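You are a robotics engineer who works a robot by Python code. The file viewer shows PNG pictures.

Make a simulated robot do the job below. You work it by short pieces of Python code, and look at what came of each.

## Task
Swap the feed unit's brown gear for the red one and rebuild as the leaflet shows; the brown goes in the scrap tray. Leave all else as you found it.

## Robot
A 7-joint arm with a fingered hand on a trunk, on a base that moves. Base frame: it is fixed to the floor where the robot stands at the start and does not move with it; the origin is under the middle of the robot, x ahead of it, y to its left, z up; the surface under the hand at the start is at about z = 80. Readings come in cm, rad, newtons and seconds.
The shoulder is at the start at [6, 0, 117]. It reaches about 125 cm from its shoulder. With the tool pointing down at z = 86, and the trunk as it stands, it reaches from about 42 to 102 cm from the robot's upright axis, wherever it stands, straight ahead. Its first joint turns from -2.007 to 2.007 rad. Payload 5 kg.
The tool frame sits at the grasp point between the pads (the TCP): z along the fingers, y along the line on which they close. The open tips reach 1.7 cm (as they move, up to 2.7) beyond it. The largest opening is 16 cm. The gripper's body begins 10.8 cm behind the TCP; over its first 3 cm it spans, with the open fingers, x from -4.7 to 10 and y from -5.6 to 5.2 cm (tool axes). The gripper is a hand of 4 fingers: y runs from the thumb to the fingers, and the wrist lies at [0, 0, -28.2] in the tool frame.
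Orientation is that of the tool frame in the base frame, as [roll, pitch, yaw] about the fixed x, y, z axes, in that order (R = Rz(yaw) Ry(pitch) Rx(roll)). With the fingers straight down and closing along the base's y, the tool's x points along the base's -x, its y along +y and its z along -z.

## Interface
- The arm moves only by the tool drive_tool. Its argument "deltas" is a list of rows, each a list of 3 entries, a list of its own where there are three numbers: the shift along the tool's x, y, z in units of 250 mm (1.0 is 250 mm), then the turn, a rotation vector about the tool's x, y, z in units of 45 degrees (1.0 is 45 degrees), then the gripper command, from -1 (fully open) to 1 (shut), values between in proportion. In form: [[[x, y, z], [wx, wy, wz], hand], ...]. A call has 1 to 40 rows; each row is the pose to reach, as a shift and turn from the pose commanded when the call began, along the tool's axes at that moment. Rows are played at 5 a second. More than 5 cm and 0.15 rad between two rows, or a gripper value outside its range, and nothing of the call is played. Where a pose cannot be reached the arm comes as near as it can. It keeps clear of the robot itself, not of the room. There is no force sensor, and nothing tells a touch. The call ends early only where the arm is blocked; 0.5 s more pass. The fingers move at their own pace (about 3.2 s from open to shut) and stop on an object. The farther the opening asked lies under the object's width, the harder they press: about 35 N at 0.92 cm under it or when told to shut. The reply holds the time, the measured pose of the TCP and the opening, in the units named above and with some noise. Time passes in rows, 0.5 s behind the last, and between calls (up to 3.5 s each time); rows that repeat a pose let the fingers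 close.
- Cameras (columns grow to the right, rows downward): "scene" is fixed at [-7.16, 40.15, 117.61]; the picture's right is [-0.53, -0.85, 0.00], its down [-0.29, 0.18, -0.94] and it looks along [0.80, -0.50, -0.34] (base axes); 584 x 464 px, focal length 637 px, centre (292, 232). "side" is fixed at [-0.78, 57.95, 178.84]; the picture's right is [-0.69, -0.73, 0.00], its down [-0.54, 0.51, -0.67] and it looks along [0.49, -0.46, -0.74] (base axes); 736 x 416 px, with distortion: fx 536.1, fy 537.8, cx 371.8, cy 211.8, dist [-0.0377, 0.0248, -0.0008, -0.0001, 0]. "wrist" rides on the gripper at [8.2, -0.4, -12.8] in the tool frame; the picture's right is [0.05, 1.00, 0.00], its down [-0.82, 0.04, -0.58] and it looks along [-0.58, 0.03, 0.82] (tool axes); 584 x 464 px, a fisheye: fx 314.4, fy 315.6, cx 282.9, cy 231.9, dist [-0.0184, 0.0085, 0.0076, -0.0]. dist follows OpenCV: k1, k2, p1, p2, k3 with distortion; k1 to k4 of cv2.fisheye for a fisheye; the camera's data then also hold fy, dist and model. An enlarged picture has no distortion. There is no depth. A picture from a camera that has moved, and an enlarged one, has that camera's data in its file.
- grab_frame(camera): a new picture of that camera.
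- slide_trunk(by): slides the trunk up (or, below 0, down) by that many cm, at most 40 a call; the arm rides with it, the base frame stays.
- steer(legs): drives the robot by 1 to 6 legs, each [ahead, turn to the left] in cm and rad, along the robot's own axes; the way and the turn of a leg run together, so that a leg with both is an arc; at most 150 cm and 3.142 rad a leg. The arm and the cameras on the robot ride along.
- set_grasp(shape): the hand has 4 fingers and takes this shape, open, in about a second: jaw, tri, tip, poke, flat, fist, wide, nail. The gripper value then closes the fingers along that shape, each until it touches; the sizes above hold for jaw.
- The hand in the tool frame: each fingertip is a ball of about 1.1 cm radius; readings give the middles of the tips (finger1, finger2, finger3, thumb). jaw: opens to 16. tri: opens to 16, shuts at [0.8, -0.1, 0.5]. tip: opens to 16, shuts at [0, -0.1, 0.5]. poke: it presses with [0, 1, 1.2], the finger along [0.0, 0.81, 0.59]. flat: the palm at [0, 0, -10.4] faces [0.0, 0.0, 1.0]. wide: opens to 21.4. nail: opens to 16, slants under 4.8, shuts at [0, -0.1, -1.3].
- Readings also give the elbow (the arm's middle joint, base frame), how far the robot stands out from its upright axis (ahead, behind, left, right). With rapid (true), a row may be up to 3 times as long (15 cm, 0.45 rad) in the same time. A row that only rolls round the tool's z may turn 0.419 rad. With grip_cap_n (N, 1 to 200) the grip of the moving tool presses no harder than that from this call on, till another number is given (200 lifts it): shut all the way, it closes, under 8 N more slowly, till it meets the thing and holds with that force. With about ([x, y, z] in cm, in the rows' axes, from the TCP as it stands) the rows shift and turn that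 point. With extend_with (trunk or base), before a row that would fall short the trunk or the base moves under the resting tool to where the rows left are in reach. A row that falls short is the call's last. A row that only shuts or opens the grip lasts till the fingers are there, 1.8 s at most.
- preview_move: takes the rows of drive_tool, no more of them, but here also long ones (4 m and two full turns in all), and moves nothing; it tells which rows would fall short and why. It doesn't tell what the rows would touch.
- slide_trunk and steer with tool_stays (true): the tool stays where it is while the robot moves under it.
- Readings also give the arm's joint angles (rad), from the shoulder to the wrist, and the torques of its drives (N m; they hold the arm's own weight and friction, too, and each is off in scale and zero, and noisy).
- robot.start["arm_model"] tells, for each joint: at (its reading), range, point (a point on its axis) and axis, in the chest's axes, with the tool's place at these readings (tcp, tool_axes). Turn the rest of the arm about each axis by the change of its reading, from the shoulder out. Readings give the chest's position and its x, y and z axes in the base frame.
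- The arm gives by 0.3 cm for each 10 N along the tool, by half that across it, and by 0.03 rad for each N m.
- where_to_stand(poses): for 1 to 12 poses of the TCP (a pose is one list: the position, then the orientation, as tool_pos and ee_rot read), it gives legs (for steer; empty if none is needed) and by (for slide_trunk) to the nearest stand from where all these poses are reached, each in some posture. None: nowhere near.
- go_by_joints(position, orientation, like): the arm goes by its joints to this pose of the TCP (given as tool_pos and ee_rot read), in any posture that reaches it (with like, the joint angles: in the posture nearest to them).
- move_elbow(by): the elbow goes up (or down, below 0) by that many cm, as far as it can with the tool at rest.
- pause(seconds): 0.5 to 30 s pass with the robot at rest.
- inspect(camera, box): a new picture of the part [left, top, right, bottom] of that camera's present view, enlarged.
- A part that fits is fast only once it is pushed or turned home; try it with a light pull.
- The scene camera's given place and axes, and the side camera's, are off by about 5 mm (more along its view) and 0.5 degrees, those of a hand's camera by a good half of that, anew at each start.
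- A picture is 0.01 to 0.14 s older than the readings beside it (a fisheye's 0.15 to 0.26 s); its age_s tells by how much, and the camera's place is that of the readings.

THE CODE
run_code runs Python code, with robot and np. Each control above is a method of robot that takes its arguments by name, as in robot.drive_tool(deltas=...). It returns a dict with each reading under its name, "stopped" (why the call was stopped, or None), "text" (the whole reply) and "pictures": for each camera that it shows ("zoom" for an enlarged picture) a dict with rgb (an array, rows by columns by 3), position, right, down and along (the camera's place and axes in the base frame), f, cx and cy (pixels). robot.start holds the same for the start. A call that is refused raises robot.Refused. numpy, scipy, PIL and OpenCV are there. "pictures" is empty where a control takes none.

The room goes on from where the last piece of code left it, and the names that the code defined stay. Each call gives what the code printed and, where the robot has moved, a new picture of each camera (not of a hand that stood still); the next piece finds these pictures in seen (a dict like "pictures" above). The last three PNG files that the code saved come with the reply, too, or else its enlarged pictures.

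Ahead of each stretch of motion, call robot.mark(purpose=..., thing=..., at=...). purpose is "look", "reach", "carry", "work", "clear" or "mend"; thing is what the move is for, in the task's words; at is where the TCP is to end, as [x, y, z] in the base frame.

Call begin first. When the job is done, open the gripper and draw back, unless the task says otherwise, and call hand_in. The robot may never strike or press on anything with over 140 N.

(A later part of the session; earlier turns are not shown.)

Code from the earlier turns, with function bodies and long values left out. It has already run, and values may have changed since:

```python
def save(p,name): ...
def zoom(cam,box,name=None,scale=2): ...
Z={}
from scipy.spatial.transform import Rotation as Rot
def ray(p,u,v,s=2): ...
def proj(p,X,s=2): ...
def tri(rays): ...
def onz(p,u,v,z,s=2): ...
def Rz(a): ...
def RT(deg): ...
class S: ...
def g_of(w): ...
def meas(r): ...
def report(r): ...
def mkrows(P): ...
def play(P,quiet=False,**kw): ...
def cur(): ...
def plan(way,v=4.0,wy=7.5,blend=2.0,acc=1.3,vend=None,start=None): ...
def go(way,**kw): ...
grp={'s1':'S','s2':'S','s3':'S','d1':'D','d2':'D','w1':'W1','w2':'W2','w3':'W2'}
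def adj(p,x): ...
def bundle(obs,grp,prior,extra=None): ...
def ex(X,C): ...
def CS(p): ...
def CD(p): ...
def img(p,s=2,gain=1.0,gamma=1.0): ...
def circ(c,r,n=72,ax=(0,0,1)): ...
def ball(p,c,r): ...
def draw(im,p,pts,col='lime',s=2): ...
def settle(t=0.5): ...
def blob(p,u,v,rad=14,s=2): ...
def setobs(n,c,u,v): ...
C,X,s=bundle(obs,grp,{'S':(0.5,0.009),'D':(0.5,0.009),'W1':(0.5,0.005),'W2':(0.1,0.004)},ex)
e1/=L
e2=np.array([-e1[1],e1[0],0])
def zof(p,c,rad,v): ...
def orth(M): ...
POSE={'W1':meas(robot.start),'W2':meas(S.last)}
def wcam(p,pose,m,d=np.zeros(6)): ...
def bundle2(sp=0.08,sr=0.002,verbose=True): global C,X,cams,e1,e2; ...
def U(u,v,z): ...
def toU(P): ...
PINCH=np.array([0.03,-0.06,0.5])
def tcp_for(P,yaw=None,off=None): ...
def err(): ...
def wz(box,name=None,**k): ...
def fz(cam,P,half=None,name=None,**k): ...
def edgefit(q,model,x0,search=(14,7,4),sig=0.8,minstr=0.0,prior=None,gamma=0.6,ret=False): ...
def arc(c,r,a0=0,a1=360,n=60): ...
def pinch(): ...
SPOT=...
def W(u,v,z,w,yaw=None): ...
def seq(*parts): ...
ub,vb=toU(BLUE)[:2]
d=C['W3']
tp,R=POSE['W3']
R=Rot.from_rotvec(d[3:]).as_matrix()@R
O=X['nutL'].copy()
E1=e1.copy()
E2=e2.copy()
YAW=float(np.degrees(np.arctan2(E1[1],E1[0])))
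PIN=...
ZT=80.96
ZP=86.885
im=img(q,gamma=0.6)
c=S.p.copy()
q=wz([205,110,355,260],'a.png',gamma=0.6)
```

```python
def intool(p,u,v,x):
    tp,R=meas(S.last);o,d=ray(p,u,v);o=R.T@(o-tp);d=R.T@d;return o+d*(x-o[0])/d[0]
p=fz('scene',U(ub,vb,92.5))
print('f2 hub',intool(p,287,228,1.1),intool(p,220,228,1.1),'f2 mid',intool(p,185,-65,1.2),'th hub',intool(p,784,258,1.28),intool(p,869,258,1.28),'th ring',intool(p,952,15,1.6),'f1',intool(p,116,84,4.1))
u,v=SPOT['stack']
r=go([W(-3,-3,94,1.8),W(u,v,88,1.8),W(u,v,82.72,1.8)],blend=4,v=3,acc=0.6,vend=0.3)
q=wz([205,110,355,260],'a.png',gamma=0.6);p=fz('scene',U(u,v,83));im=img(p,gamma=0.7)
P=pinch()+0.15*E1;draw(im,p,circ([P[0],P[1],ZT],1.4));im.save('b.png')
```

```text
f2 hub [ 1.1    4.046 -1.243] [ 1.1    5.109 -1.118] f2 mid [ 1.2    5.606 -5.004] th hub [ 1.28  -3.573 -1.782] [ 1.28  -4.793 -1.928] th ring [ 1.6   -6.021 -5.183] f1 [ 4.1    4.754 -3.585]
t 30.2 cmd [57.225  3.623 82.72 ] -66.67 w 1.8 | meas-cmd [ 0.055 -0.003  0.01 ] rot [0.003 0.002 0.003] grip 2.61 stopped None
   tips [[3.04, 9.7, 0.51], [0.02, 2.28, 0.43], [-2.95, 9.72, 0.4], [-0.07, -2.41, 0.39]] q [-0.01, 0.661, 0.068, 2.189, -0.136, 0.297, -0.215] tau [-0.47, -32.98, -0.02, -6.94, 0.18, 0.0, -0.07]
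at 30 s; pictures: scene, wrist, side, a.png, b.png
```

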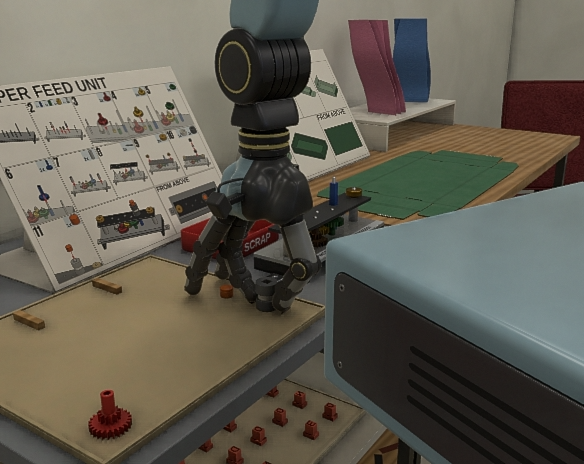

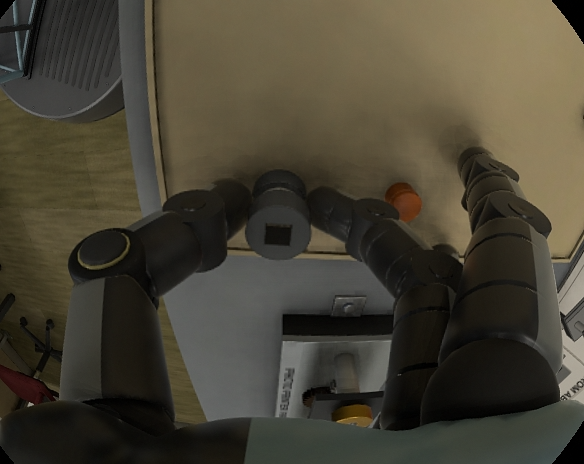

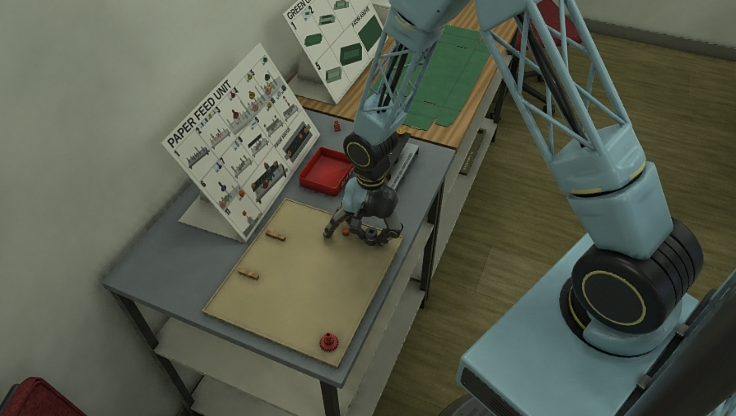

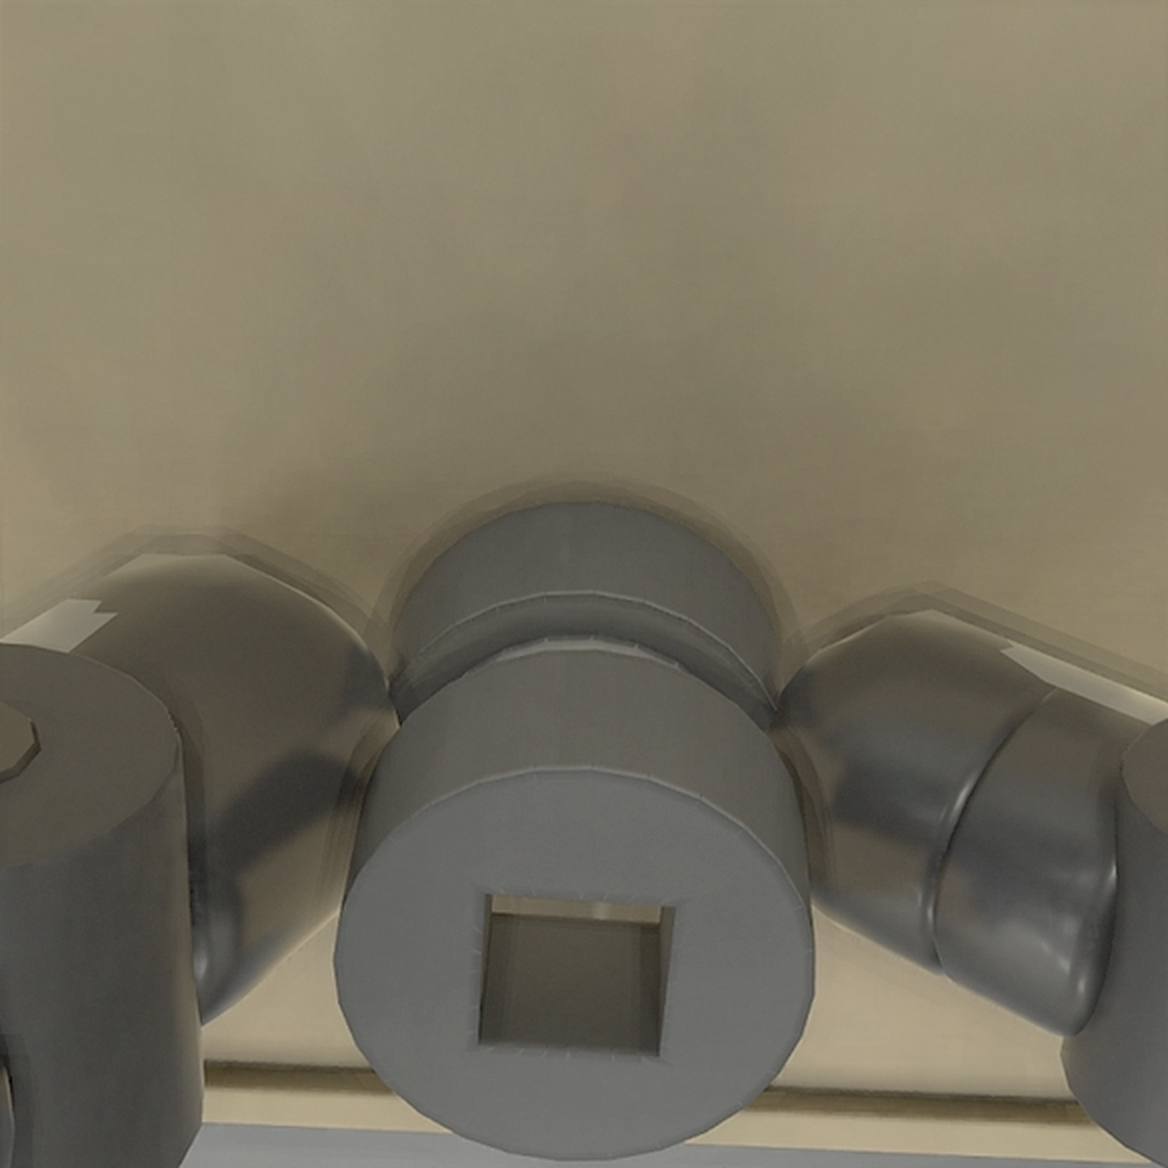

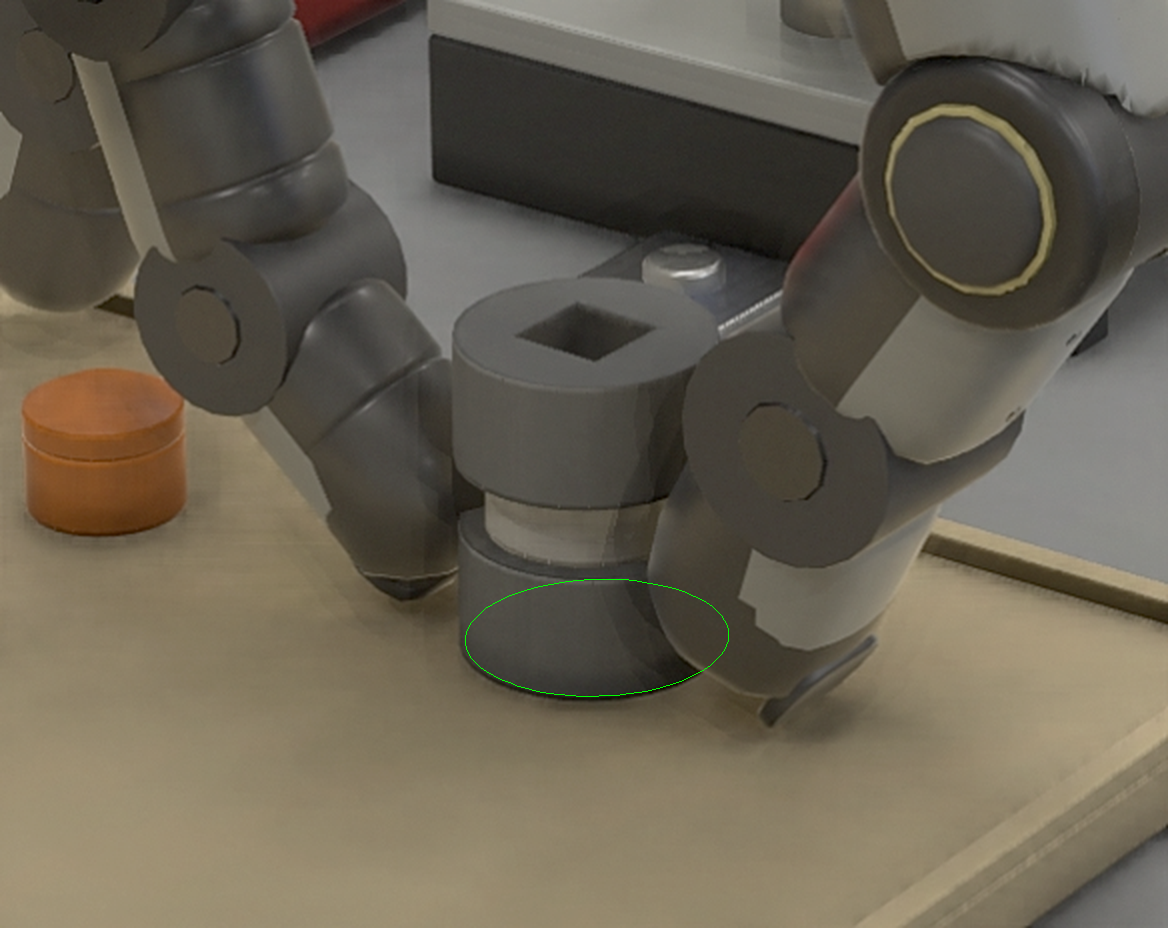

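```python
u,v=SPOT['stack']
robot.mark(purpose='clear',thing='rollers and spacer',at=U(u,v,88).tolist())
r=play([W(u,v,82.68,1.8),W(u,v,82.68,3.2),W(u,v,82.7,3.9),W(u,v,82.75,4.1)],quiet=True)
robot.mark(purpose='reach',thing='left nut',at=U(0,0,88.6).tolist())
rows=seq(dict(way=[W(u,v,89,4.2),W(u+1,v+0.5,93.5,4.2,YAW-15),W(0,0,93.5,4.0,YAW-150),W(0,0,88.75,4.0,YAW-165)],blend=2,wy=8.3,vend=0.5));print(len(rows))
r=play(rows)
r=settle()
q=wz([205,110,355,260],gamma=0.6);im=img(q,gamma=0.6);draw(im,q,arc(U(0,0,88.475),0.15));im.save('a.png');print(proj(q,X['nutL']))
fz('scene',U(0,0,88),name='b.png',gamma=0.7);fz('scene',U(u,v,83),name='c.png',gamma=0.7);
```

```text
27
t 37.7 cmd [67.345 -5.952 88.75 ] -231.67 w 4.0 | meas-cmd [-0.045  0.172  0.08 ] rot [ 0.001  0.003 -0.   ] grip 4.16 stopped None
   tips [[3.01, 12.54, -1.52], [-0.04, 3.12, 0.54], [-2.95, 12.49, -1.49], [-0.07, -3.29, 0.38]] q [-0.34, 0.737, -0.562, 1.932, 0.628, 0.656, 1.854] tau [-0.53, -34.53, -5.28, -9.95, 0.11, -0.15, 0.03]
t 38.2 cmd [67.345 -5.952 88.75 ] -231.67 w 4.0 | meas-cmd [-0.025  0.152  0.07 ] rot [0.001 0.003 0.002] grip 4.16 stopped None
   tips [[3.01, 12.54, -1.52], [-0.04, 3.12, 0.54], [-2.95, 12.49, -1.49], [-0.07, -3.29, 0.38]] q [-0.34, 0.738, -0.56, 1.932, 0.628, 0.656, 1.852] tau [-1.29, -36.29, -6.82, -9.9, 0.21, 0.26, 0.03]
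[592.938 753.697]
at 38 s; pictures: scene, wrist, side, a.png, b.png, c.png
```

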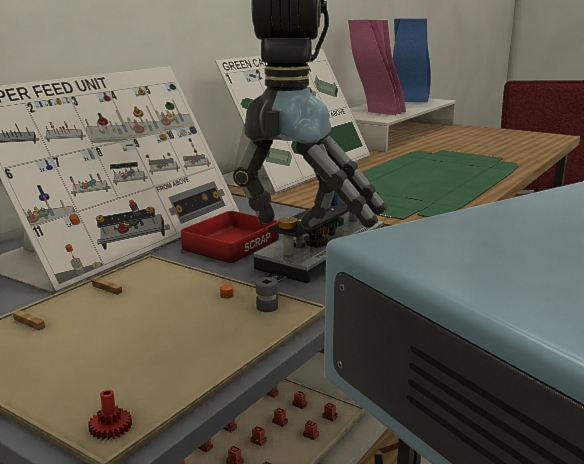

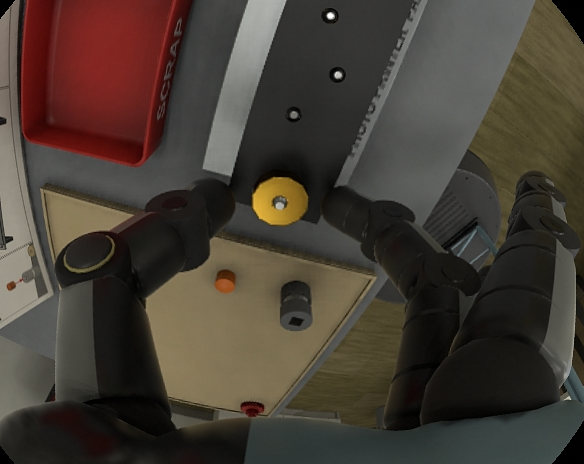

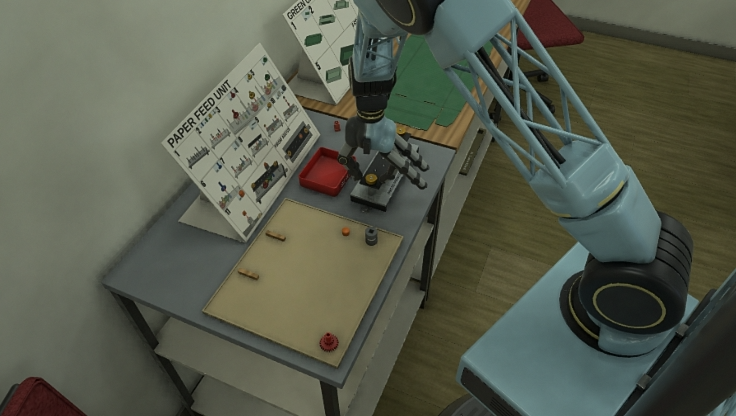

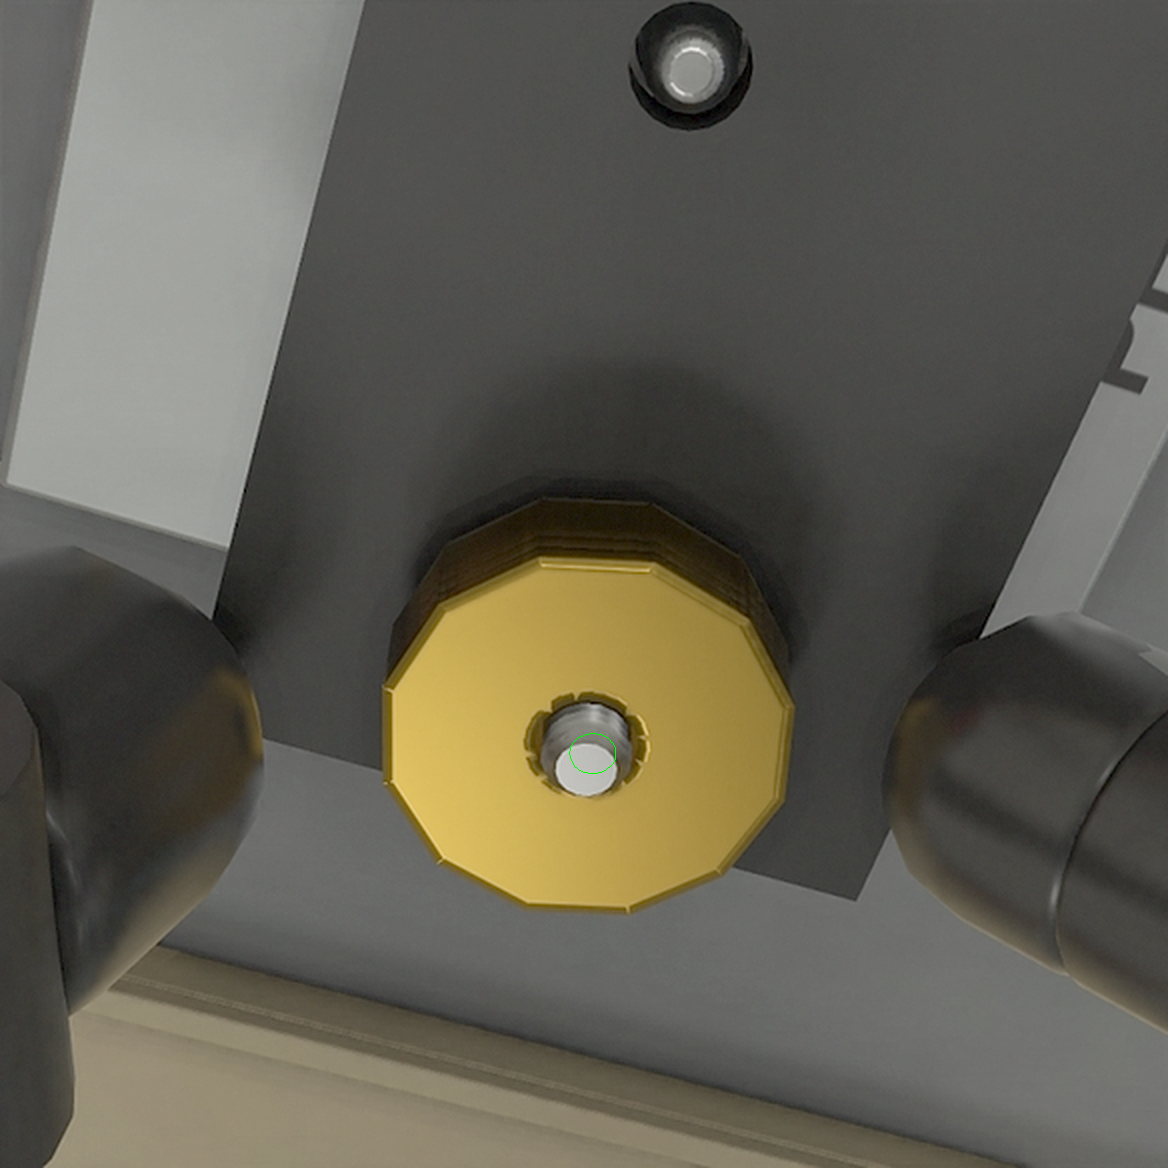

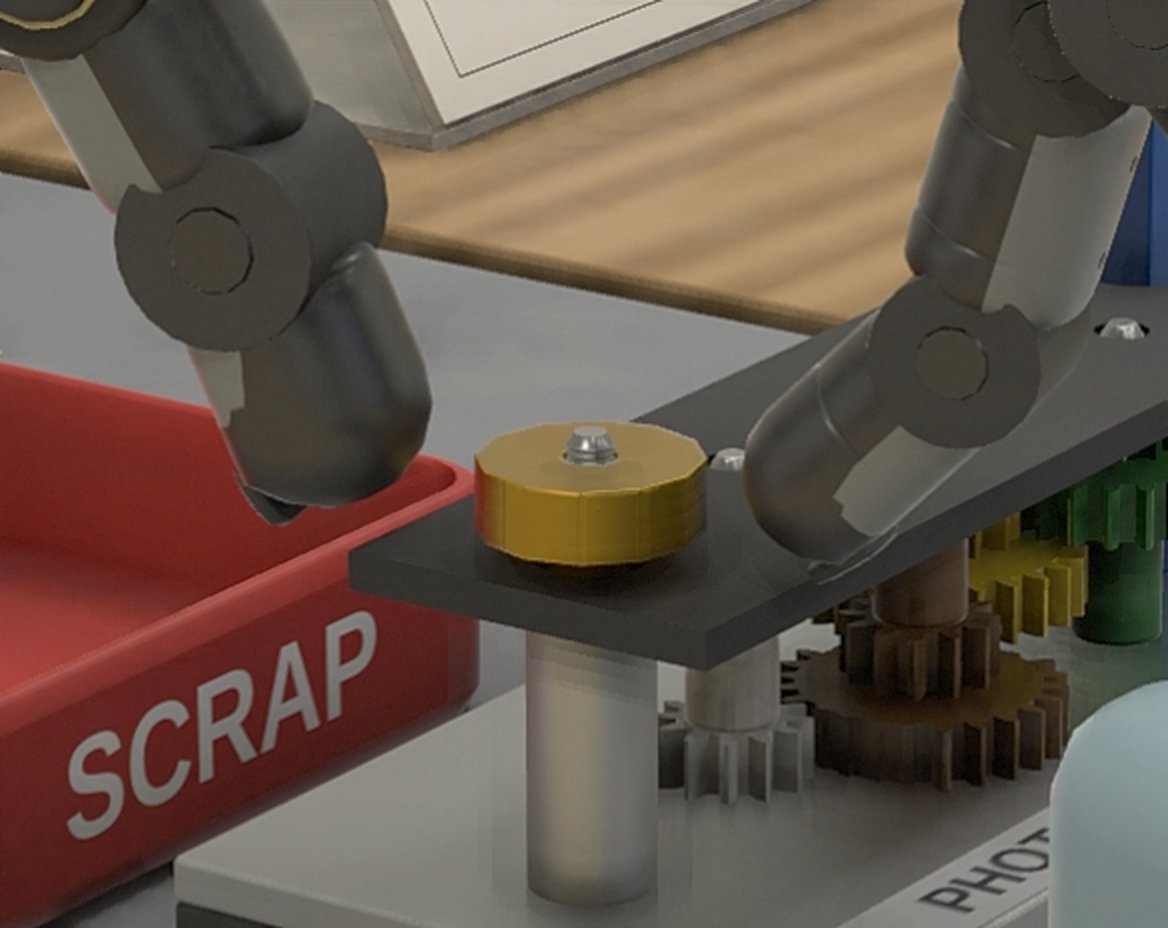

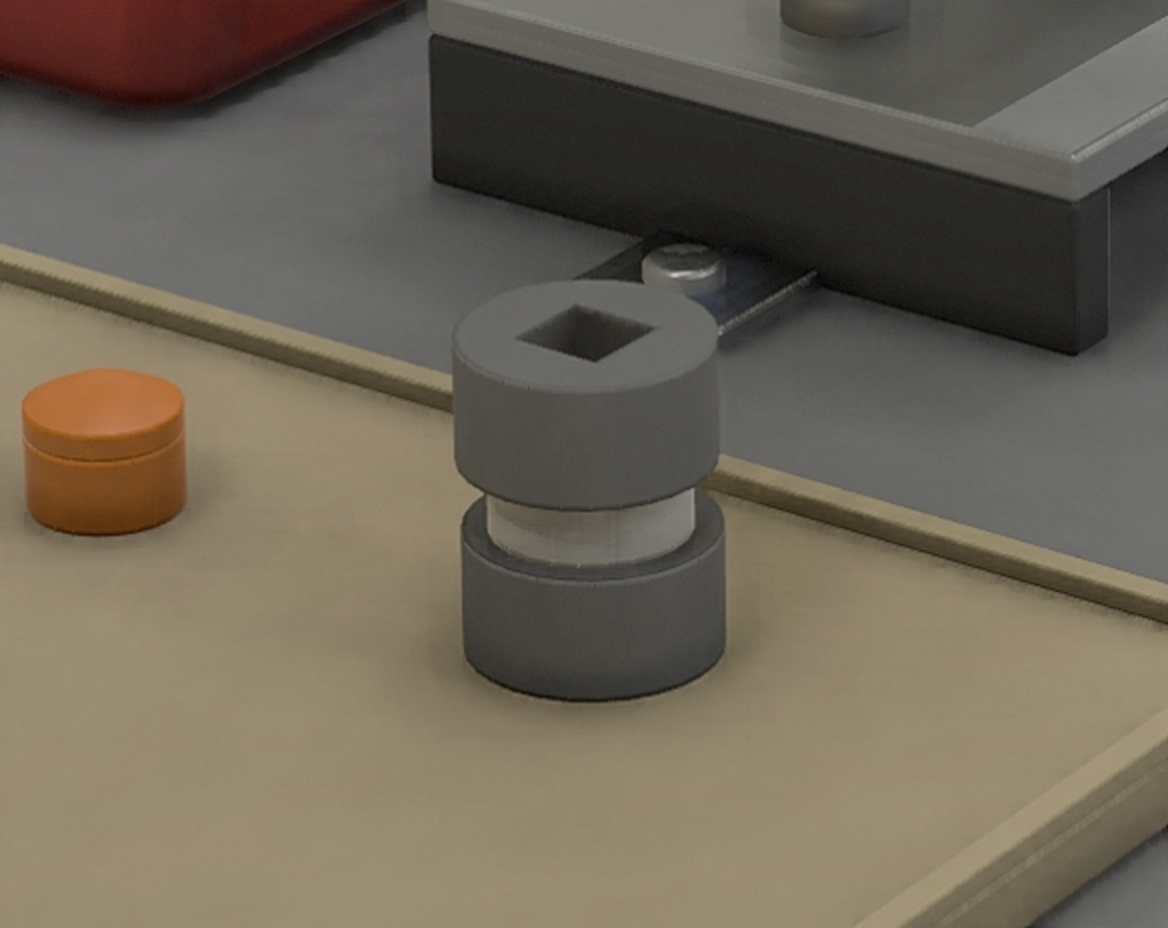

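```python
def intool2(p,u,v,x,rd):
    tp,R=meas(rd);o,d=ray(p,u,v);o=R.T@(o-tp);d=R.T@d;return o+d*(x-o[0])/d[0]
rd=[l[3] for l in S.log if abs(l[0][2]-94.25)<1e-6][0]
p=fz('scene',U(ub,vb,92.5))
print('th nail',intool2(p,756,513,0,rd),'f2 nail',intool2(p,445,455,0,rd),'roller bottom',intool2(p,594,502,1.2,rd))
p=fz('scene',U(0,0,88))
print('now th nail',intool2(p,282,525,0,S.last),'f2 nail',intool2(p,815,580,0,S.last))
P=onz(q,586,770,88.475);tp,R=meas(S.last);print('stud',toU(P),'in tool',R.T@(P-tp))
for n,(a,b),z in[('white',(690,70),86.985),('pLn',(856,900),ZP)]: print(n,toU(onz(q,a,b,z))-toU(X[n]))
def nutmodel(x,z): 
    a=np.radians(x[2]+30*np.arange(13));V=np.array([U(x[0]+x[3]*np.cos(t),x[1]+x[3]*np.sin(t),z) for t in a])
    return [V[i]+np.linspace(.2,.8,5)[:,None]*(V[i+1]-V[i]) for i in range(12)]
print(edgefit(q,lambda x:nutmodel(x,88.17),[*toU(P)[:2],0,1.42]))
```

```text
th nail [-0.    -2.55   1.959] f2 nail [0.    2.221 1.824] roller bottom [ 1.2   -0.802  1.8  ]
now th nail [ 0.    -3.892  1.891] f2 nail [0.    2.942 1.853]
stud [-0.131  0.005 88.475] in tool [0.011 0.035 0.345]
white [-0.105  0.027 -0.   ]
pLn [-0.092  0.013  0.   ]
(array([-0.083,  0.007,  0.014,  1.363]), 0.5040962233500805, 0.7833333333333333)
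at 38 s; pictures: 093_zoom.png, 094_zoom.png
```

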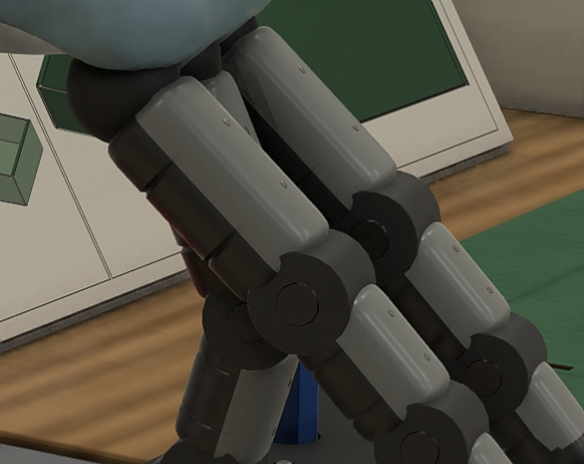

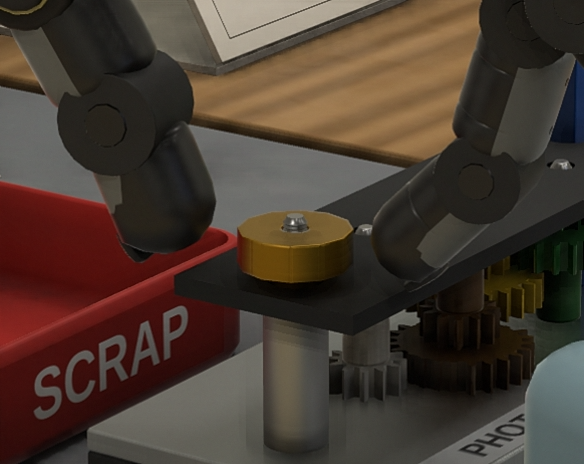

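```python
Z['w7']=q;grp['w7']='W4';POSE['W4']=meas(S.last)
setobs('nutL','w7',586,770);setobs('white','w7',690,70);setobs('pLn','w7',856,900);setobs('bLf','w7',6,485)
c=S.p+[0,0,-0.11];y=S.yaw
robot.mark(purpose='work',thing='left nut',at=c.tolist())
r=play([[*c,y,3.2],[*c,y,2.4],[*c,y,1.6],[*c,y,1.6]],grip_cap_n=30)
def roll(y1,w=None,step=20,z1=None,**kw):
    y0=S.yaw;L=abs(y1-y0);acc=8.0
    ss=np.linspace(0,L,1000);vv=np.minimum(step,np.minimum(np.sqrt(2*acc*(ss+.5)),np.sqrt(2*acc*(L-ss+.5))))
    tt=np.r_[0,np.cumsum(np.diff(ss)/(0.5*(vv[1:]+vv[:-1])))];n=int(np.ceil(tt[-1]));f=np.interp(np.arange(1,n+1)/n*tt[-1],tt,ss)/L
    z0=S.p[2];z1=z0 if z1 is None else z1
    return play([[S.p[0],S.p[1],z0+(z1-z0)*a,y0+(y1-y0)*a,S.w if w is None else w] for a in f],**kw)
assert r['fingertips'][0][1]<11
r=roll(YAW-15,step=16)
r=settle()
q=wz([205,110,355,260],'a.png',gamma=0.6);p=fz('scene',U(0,0,88),name='b.png',gamma=0.7)
```

```text
t 40.5 cmd [67.345 -5.952 88.64 ] -231.67 w 1.6 | meas-cmd [-0.035 -0.028  0.21 ] rot [0.002 0.002 0.002] grip 2.42 stopped None
   tips [[2.95, 10.0, 0.18], [-0.03, 1.99, 0.54], [-3.04, 9.98, 0.19], [-0.05, -2.18, 0.36]] q [-0.337, 0.737, -0.559, 1.934, 0.632, 0.653, 1.848] tau [-0.96, -34.68, -7.94, -8.86, -0.08, -0.07, 0.13]
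t 43.2 cmd [67.345 -5.952 88.64 ] -81.67 w 1.6 | meas-cmd [0.355 0.172 0.49 ] rot [ 0.    -0.003  0.003] grip 1.91 stopped None
   tips [[2.99, 9.52, 0.52], [-0.03, 1.43, 0.22], [-3.0, 9.49, 0.51], [0.0, -1.4, 0.04]] q [0.159, 0.651, 0.082, 1.93, -0.093, 0.562, -0.162] tau [-0.83, -27.2, -0.85, -4.13, -0.12, 1.32, -0.06]
t 43.7 cmd [67.345 -5.952 88.64 ] -81.67 w 1.6 | meas-cmd [0.365 0.172 0.48 ] rot [-0.    -0.004 -0.002] grip 1.99 stopped None
   tips [[2.99, 9.52, 0.52], [-0.03, 1.43, 0.22], [-3.0, 9.49, 0.51], [0.0, -1.4, 0.04]] q [0.161, 0.651, 0.082, 1.93, -0.093, 0.56, -0.162] tau [-0.8, -25.97, -3.46, -3.58, 0.1, 1.35, 0.15]
at 44 s; pictures: scene, wrist, side, a.png, b.png
```

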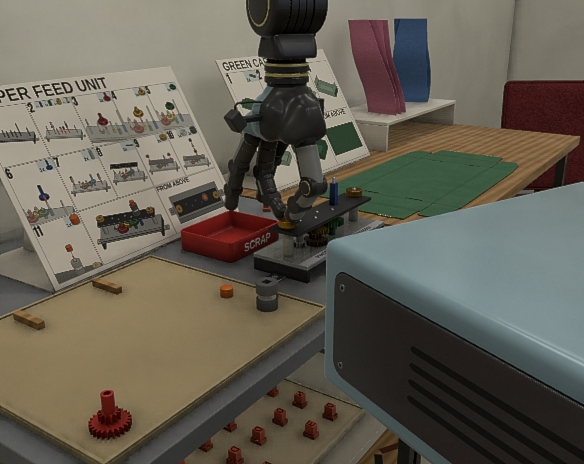

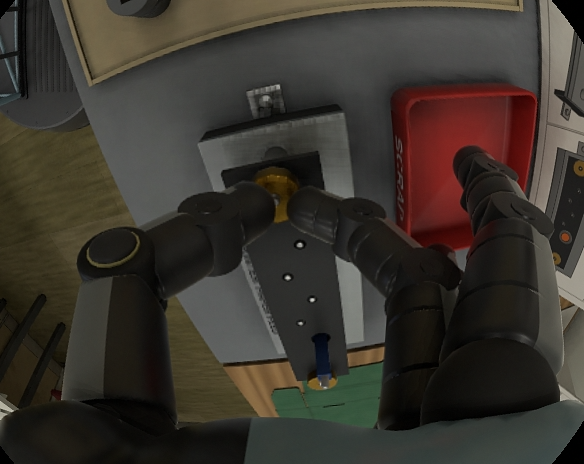

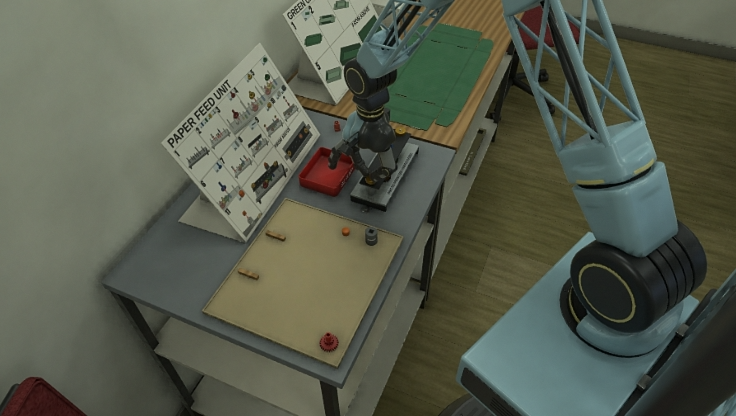

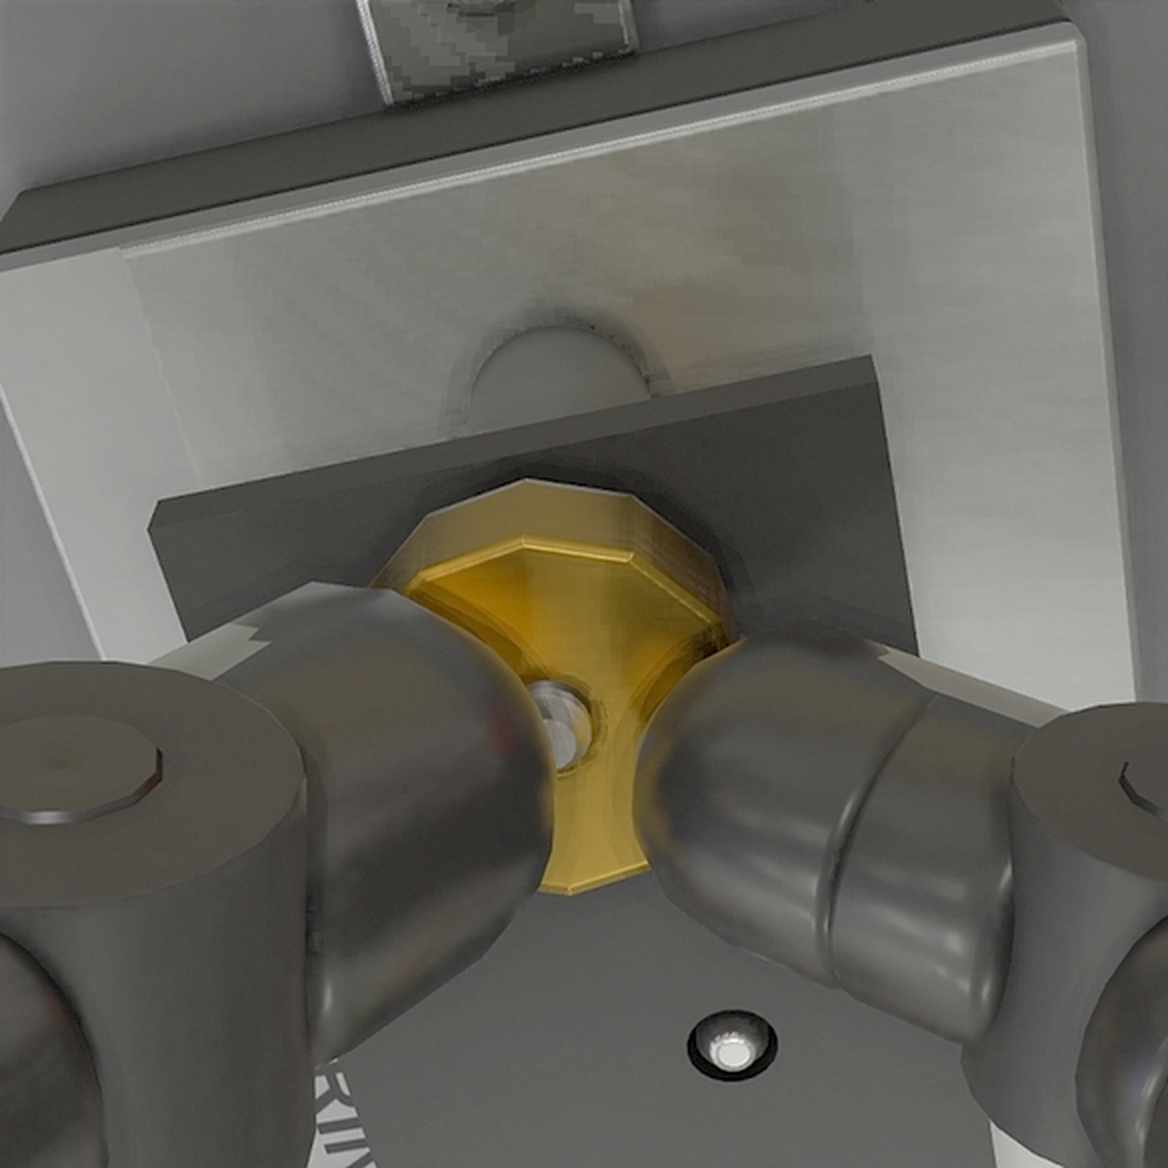

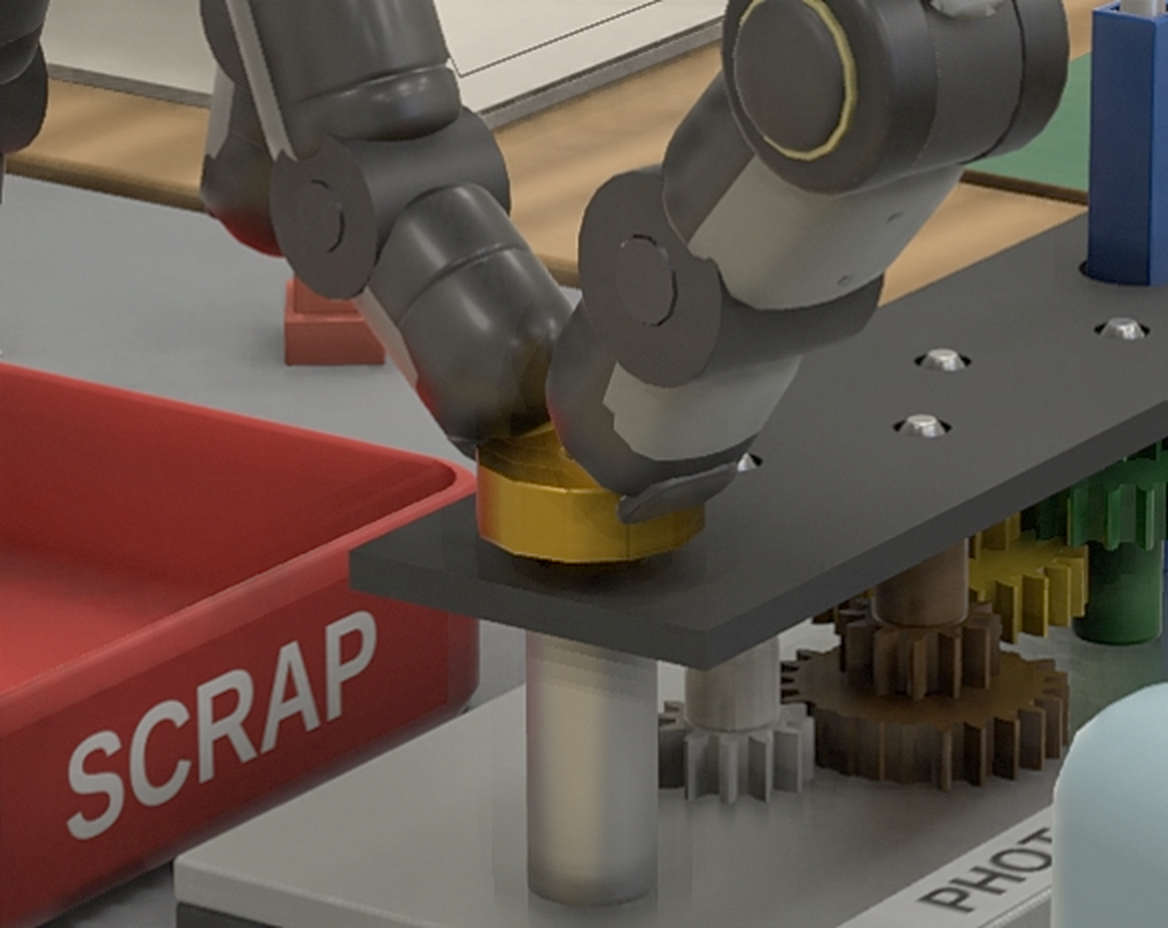

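```python
for p_,y_,w_,rd in S.log: print(p_,round(y_,1),w_,'| z',rd['tool_pos'][2],round(rd['tool_pos'][2]-p_[2],2),'tips',rd['fingertips'][1],rd['fingertips'][3],'tau2,4',rd['joint torques'][1],rd['joint torques'][3],rd['joint torques'][6])
P=onz(q,556,742,88.475);print(toU(P))
for (a,b) in[(524,541),(632,556),(570,893),(420,577)]:
    V=toU(onz(q,a,b,88.22))-toU(P);print(V,np.degrees(np.arctan2(V[1],V[0]))%30)
```

```text
[ 73.3 -18.6  97.5] -66.6 5.0 | z 97.54 0.04 tips [0.08, 3.19, 0.42] [0.01, -3.46, 0.43] tau2,4 -37.79 -12.59 -0.01
[ 73.404 -18.271  91.96 ] -66.6 3.2 | z 91.94 -0.02 tips [-0.02, 2.62, 0.63] [-0.05, -2.88, 0.4] tau2,4 -41.14 -13.95 0.18
[ 73.464 -18.452  91.96 ] -66.6 0.0 | z 91.96 0.0 tips [-0.04, 1.64, 0.51] [-0.08, -1.85, 0.29] tau2,4 -39.93 -12.56 0.03
[ 73.464 -18.452  94.56 ] -66.6 0.0 | z 94.44 -0.12 tips [-0.04, 1.64, 0.51] [-0.08, -1.85, 0.29] tau2,4 -40.13 -14.19 -0.02
[63.345  6.258 82.65 ] -66.6 0.0 | z 82.6 -0.05 tips [-0.04, 1.64, 0.51] [-0.08, -1.85, 0.29] tau2,4 -34.49 -7.96 -0.04
[63.345  6.258 82.6  ] -66.6 3.2 | z 82.55 -0.05 tips [0.06, 2.57, 0.51] [-0.01, -2.9, 0.33] tau2,4 -35.29 -8.1 -0.12
[ 73.454 -18.461  88.65 ] -66.6 4.3 | z 88.66 0.01 tips [0.03, 3.19, 0.59] [0.07, -3.46, 0.52] tau2,4 -40.17 -13.5 0.02
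[ 73.322 -18.37   88.65 ] -66.7 1.8 | z 88.69 0.04 tips [0.02, 2.28, 0.43] [-0.07, -2.41, 0.39] tau2,4 -41.62 -13.27 -0.12
[ 73.322 -18.37   94.25 ] -66.7 1.8 | z 94.21 -0.04 tips [0.02, 2.28, 0.43] [-0.07, -2.41, 0.39] tau2,4 -40.34 -11.18 -0.07
[57.225  3.623 82.72 ] -66.7 1.8 | z 82.73 0.01 tips [0.02, 2.28, 0.43] [-0.07, -2.41, 0.39] tau2,4 -32.98 -6.94 -0.07
[57.225  3.623 82.75 ] -66.7 4.1 | z 82.73 -0.02 tips [-0.04, 3.12, 0.54] [-0.07, -3.29, 0.38] tau2,4 -32.47 -8.1 0.19
[67.345 -5.952 88.75 ] -231.7 4.0 | z 88.83 0.08 tips [-0.04, 3.12, 0.54] [-0.07, -3.29, 0.38] tau2,4 -34.53 -9.95 0.03
[67.345 -5.952 88.64 ] -231.7 1.6 | z 88.85 0.21 tips [-0.03, 1.99, 0.54] [-0.05, -2.18, 0.36] tau2,4 -34.68 -8.86 0.13
[67.345 -5.952 88.64 ] -81.7 1.6 | z 89.13 0.49 tips [-0.03, 1.43, 0.22] [0.0, -1.4, 0.04] tau2,4 -27.2 -4.13 -0.06
[-0.093  0.253 88.475]
[-1.338  0.093 -0.255] 26.021209402664397
[-1.09   0.746 -0.255] 25.615070780102002
[ 1.358 -0.215 -0.255] 21.022890018924777
[-1.235 -0.621 -0.255] 26.686972155683122
at 44 s; pictures: none, as the robot has not moved
```

```python
robot.mark(purpose='mend',thing='left nut',at=U(0,0,88.45).tolist())
r=play([W(0,0,88.9,2.8,YAW-15),W(0,0,88.9,3.6,YAW-16),W(0,0,88.75,3.9,YAW-18),W(0,0,88.5,3.9,YAW-20),W(0,0,88.43,3.9,YAW-20)])
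r=settle()
q=wz([205,110,355,260],'a.png',gamma=0.6);p=fz('scene',U(0,0,88),name='b.png',gamma=0.7)
def nutfit(q,c,z,ph):
    best=None
    for a in ph:
        x,m,fr=edgefit(q,lambda x:nutmodel([x[0],x[1],x[2],1.40],z),[c[0],c[1],a],search=(12,6,3))
        if best is None or fr>best[2]: best=(x,m,fr)
    return best
print(nutfit(q,toU(pinch()),88.2,[15,25,35]),toU(meas(r)[0]))
```

```text
t 45.1 cmd [67.345 -5.952 88.43 ] -86.67 w 3.9 | meas-cmd [-0.035  0.072  0.14 ] rot [ 0.006 -0.002  0.002] grip 4.02 stopped None
   tips [[2.95, 12.0, -0.98], [-0.01, 3.16, 0.66], [-2.96, 12.5, -1.48], [0.0, -3.35, 0.4]] q [0.15, 0.66, 0.063, 1.939, -0.065, 0.543, -0.103] tau [-1.49, -35.52, 0.98, -11.08, 0.14, -0.12, 0.06]
t 45.6 cmd [67.345 -5.952 88.43 ] -86.67 w 3.9 | meas-cmd [0.015 0.092 0.12 ] rot [ 0.006 -0.002  0.002] grip 3.96 stopped None
   tips [[2.99, 11.69, -0.8], [0.1, 3.08, 0.79], [-2.96, 12.5, -1.48], [0.0, -3.35, 0.4]] q [0.148, 0.661, 0.063, 1.937, -0.065, 0.543, -0.103] tau [-0.37, -37.25, 0.18, -10.77, 0.14, 0.12, 0.35]
(array([ 0.019,  0.041, 21.524]), 0.42936158170458216, 0.7586206896551724) [-0.079  0.05  88.55 ]
at 46 s; pictures: scene, wrist, side, a.png, b.png
```

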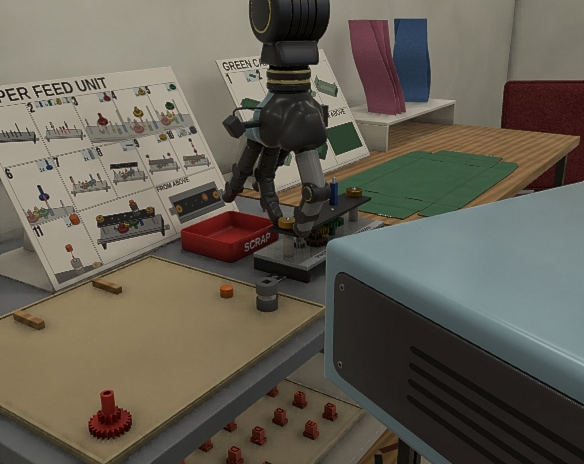

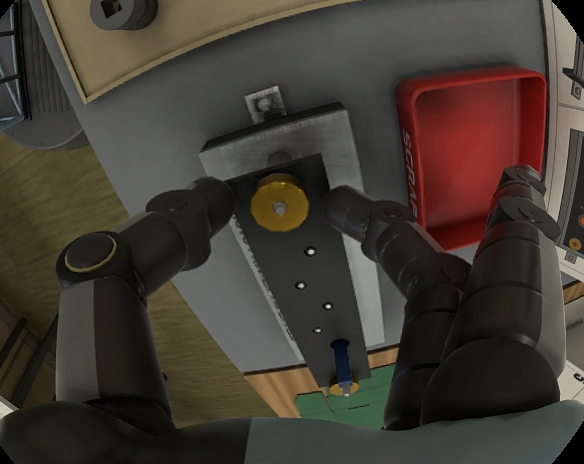

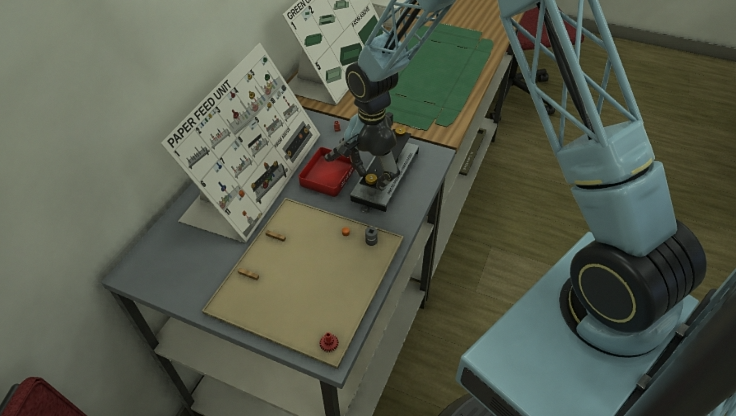

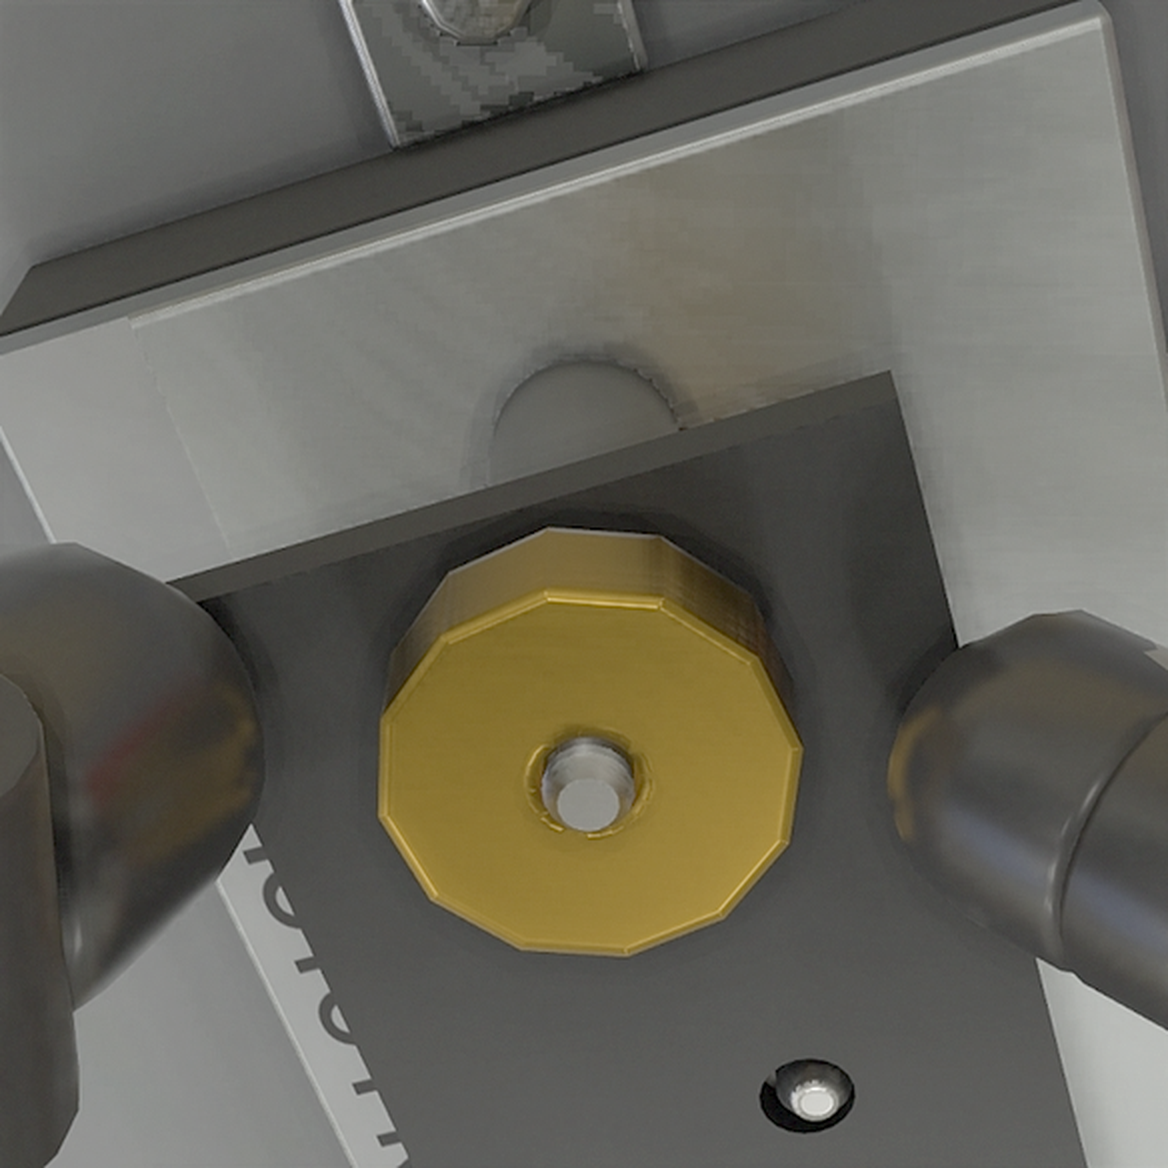

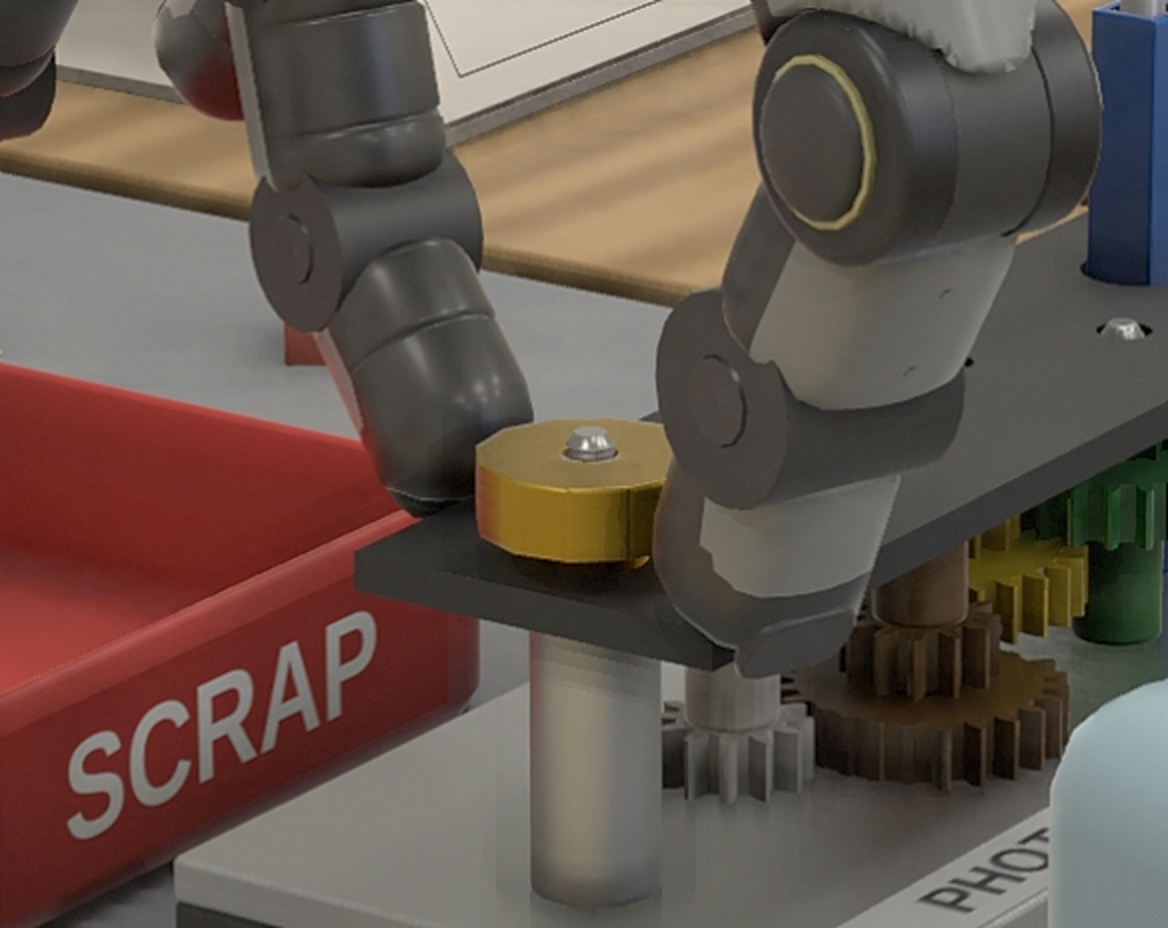

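```python
robot.mark(purpose='work',thing='left nut',at=U(0,0,88.5).tolist())
r=play([W(0.06,0,88.43,3.2,YAW-22),W(0.06,0,88.43,2.4,YAW-23),W(0.06,0,88.43,1.8,YAW-23),W(0.06,0,88.43,1.8,YAW-23)],grip_cap_n=15)
q=wz([205,110,355,260],'a.png',gamma=0.6);p=fz('scene',U(0,0,88),name='b.png',gamma=0.7)
```

```text
t 47.1 cmd [67.369 -6.007 88.43 ] -89.67 w 1.8 | meas-cmd [ 0.051  0.177 -0.08 ] rot [ 0.001 -0.009  0.01 ] grip 3.69 stopped None
   tips [[3.0, 10.11, 0.23], [-0.03, 3.02, 0.54], [-2.99, 9.93, 0.31], [0.0, -2.85, 0.32]] q [0.136, 0.66, 0.049, 1.937, -0.052, 0.538, -0.066] tau [1.43, -34.81, -2.8, -7.82, -0.06, 1.18, 0.23]
at 47 s; pictures: scene, wrist, side, a.png, b.png
```

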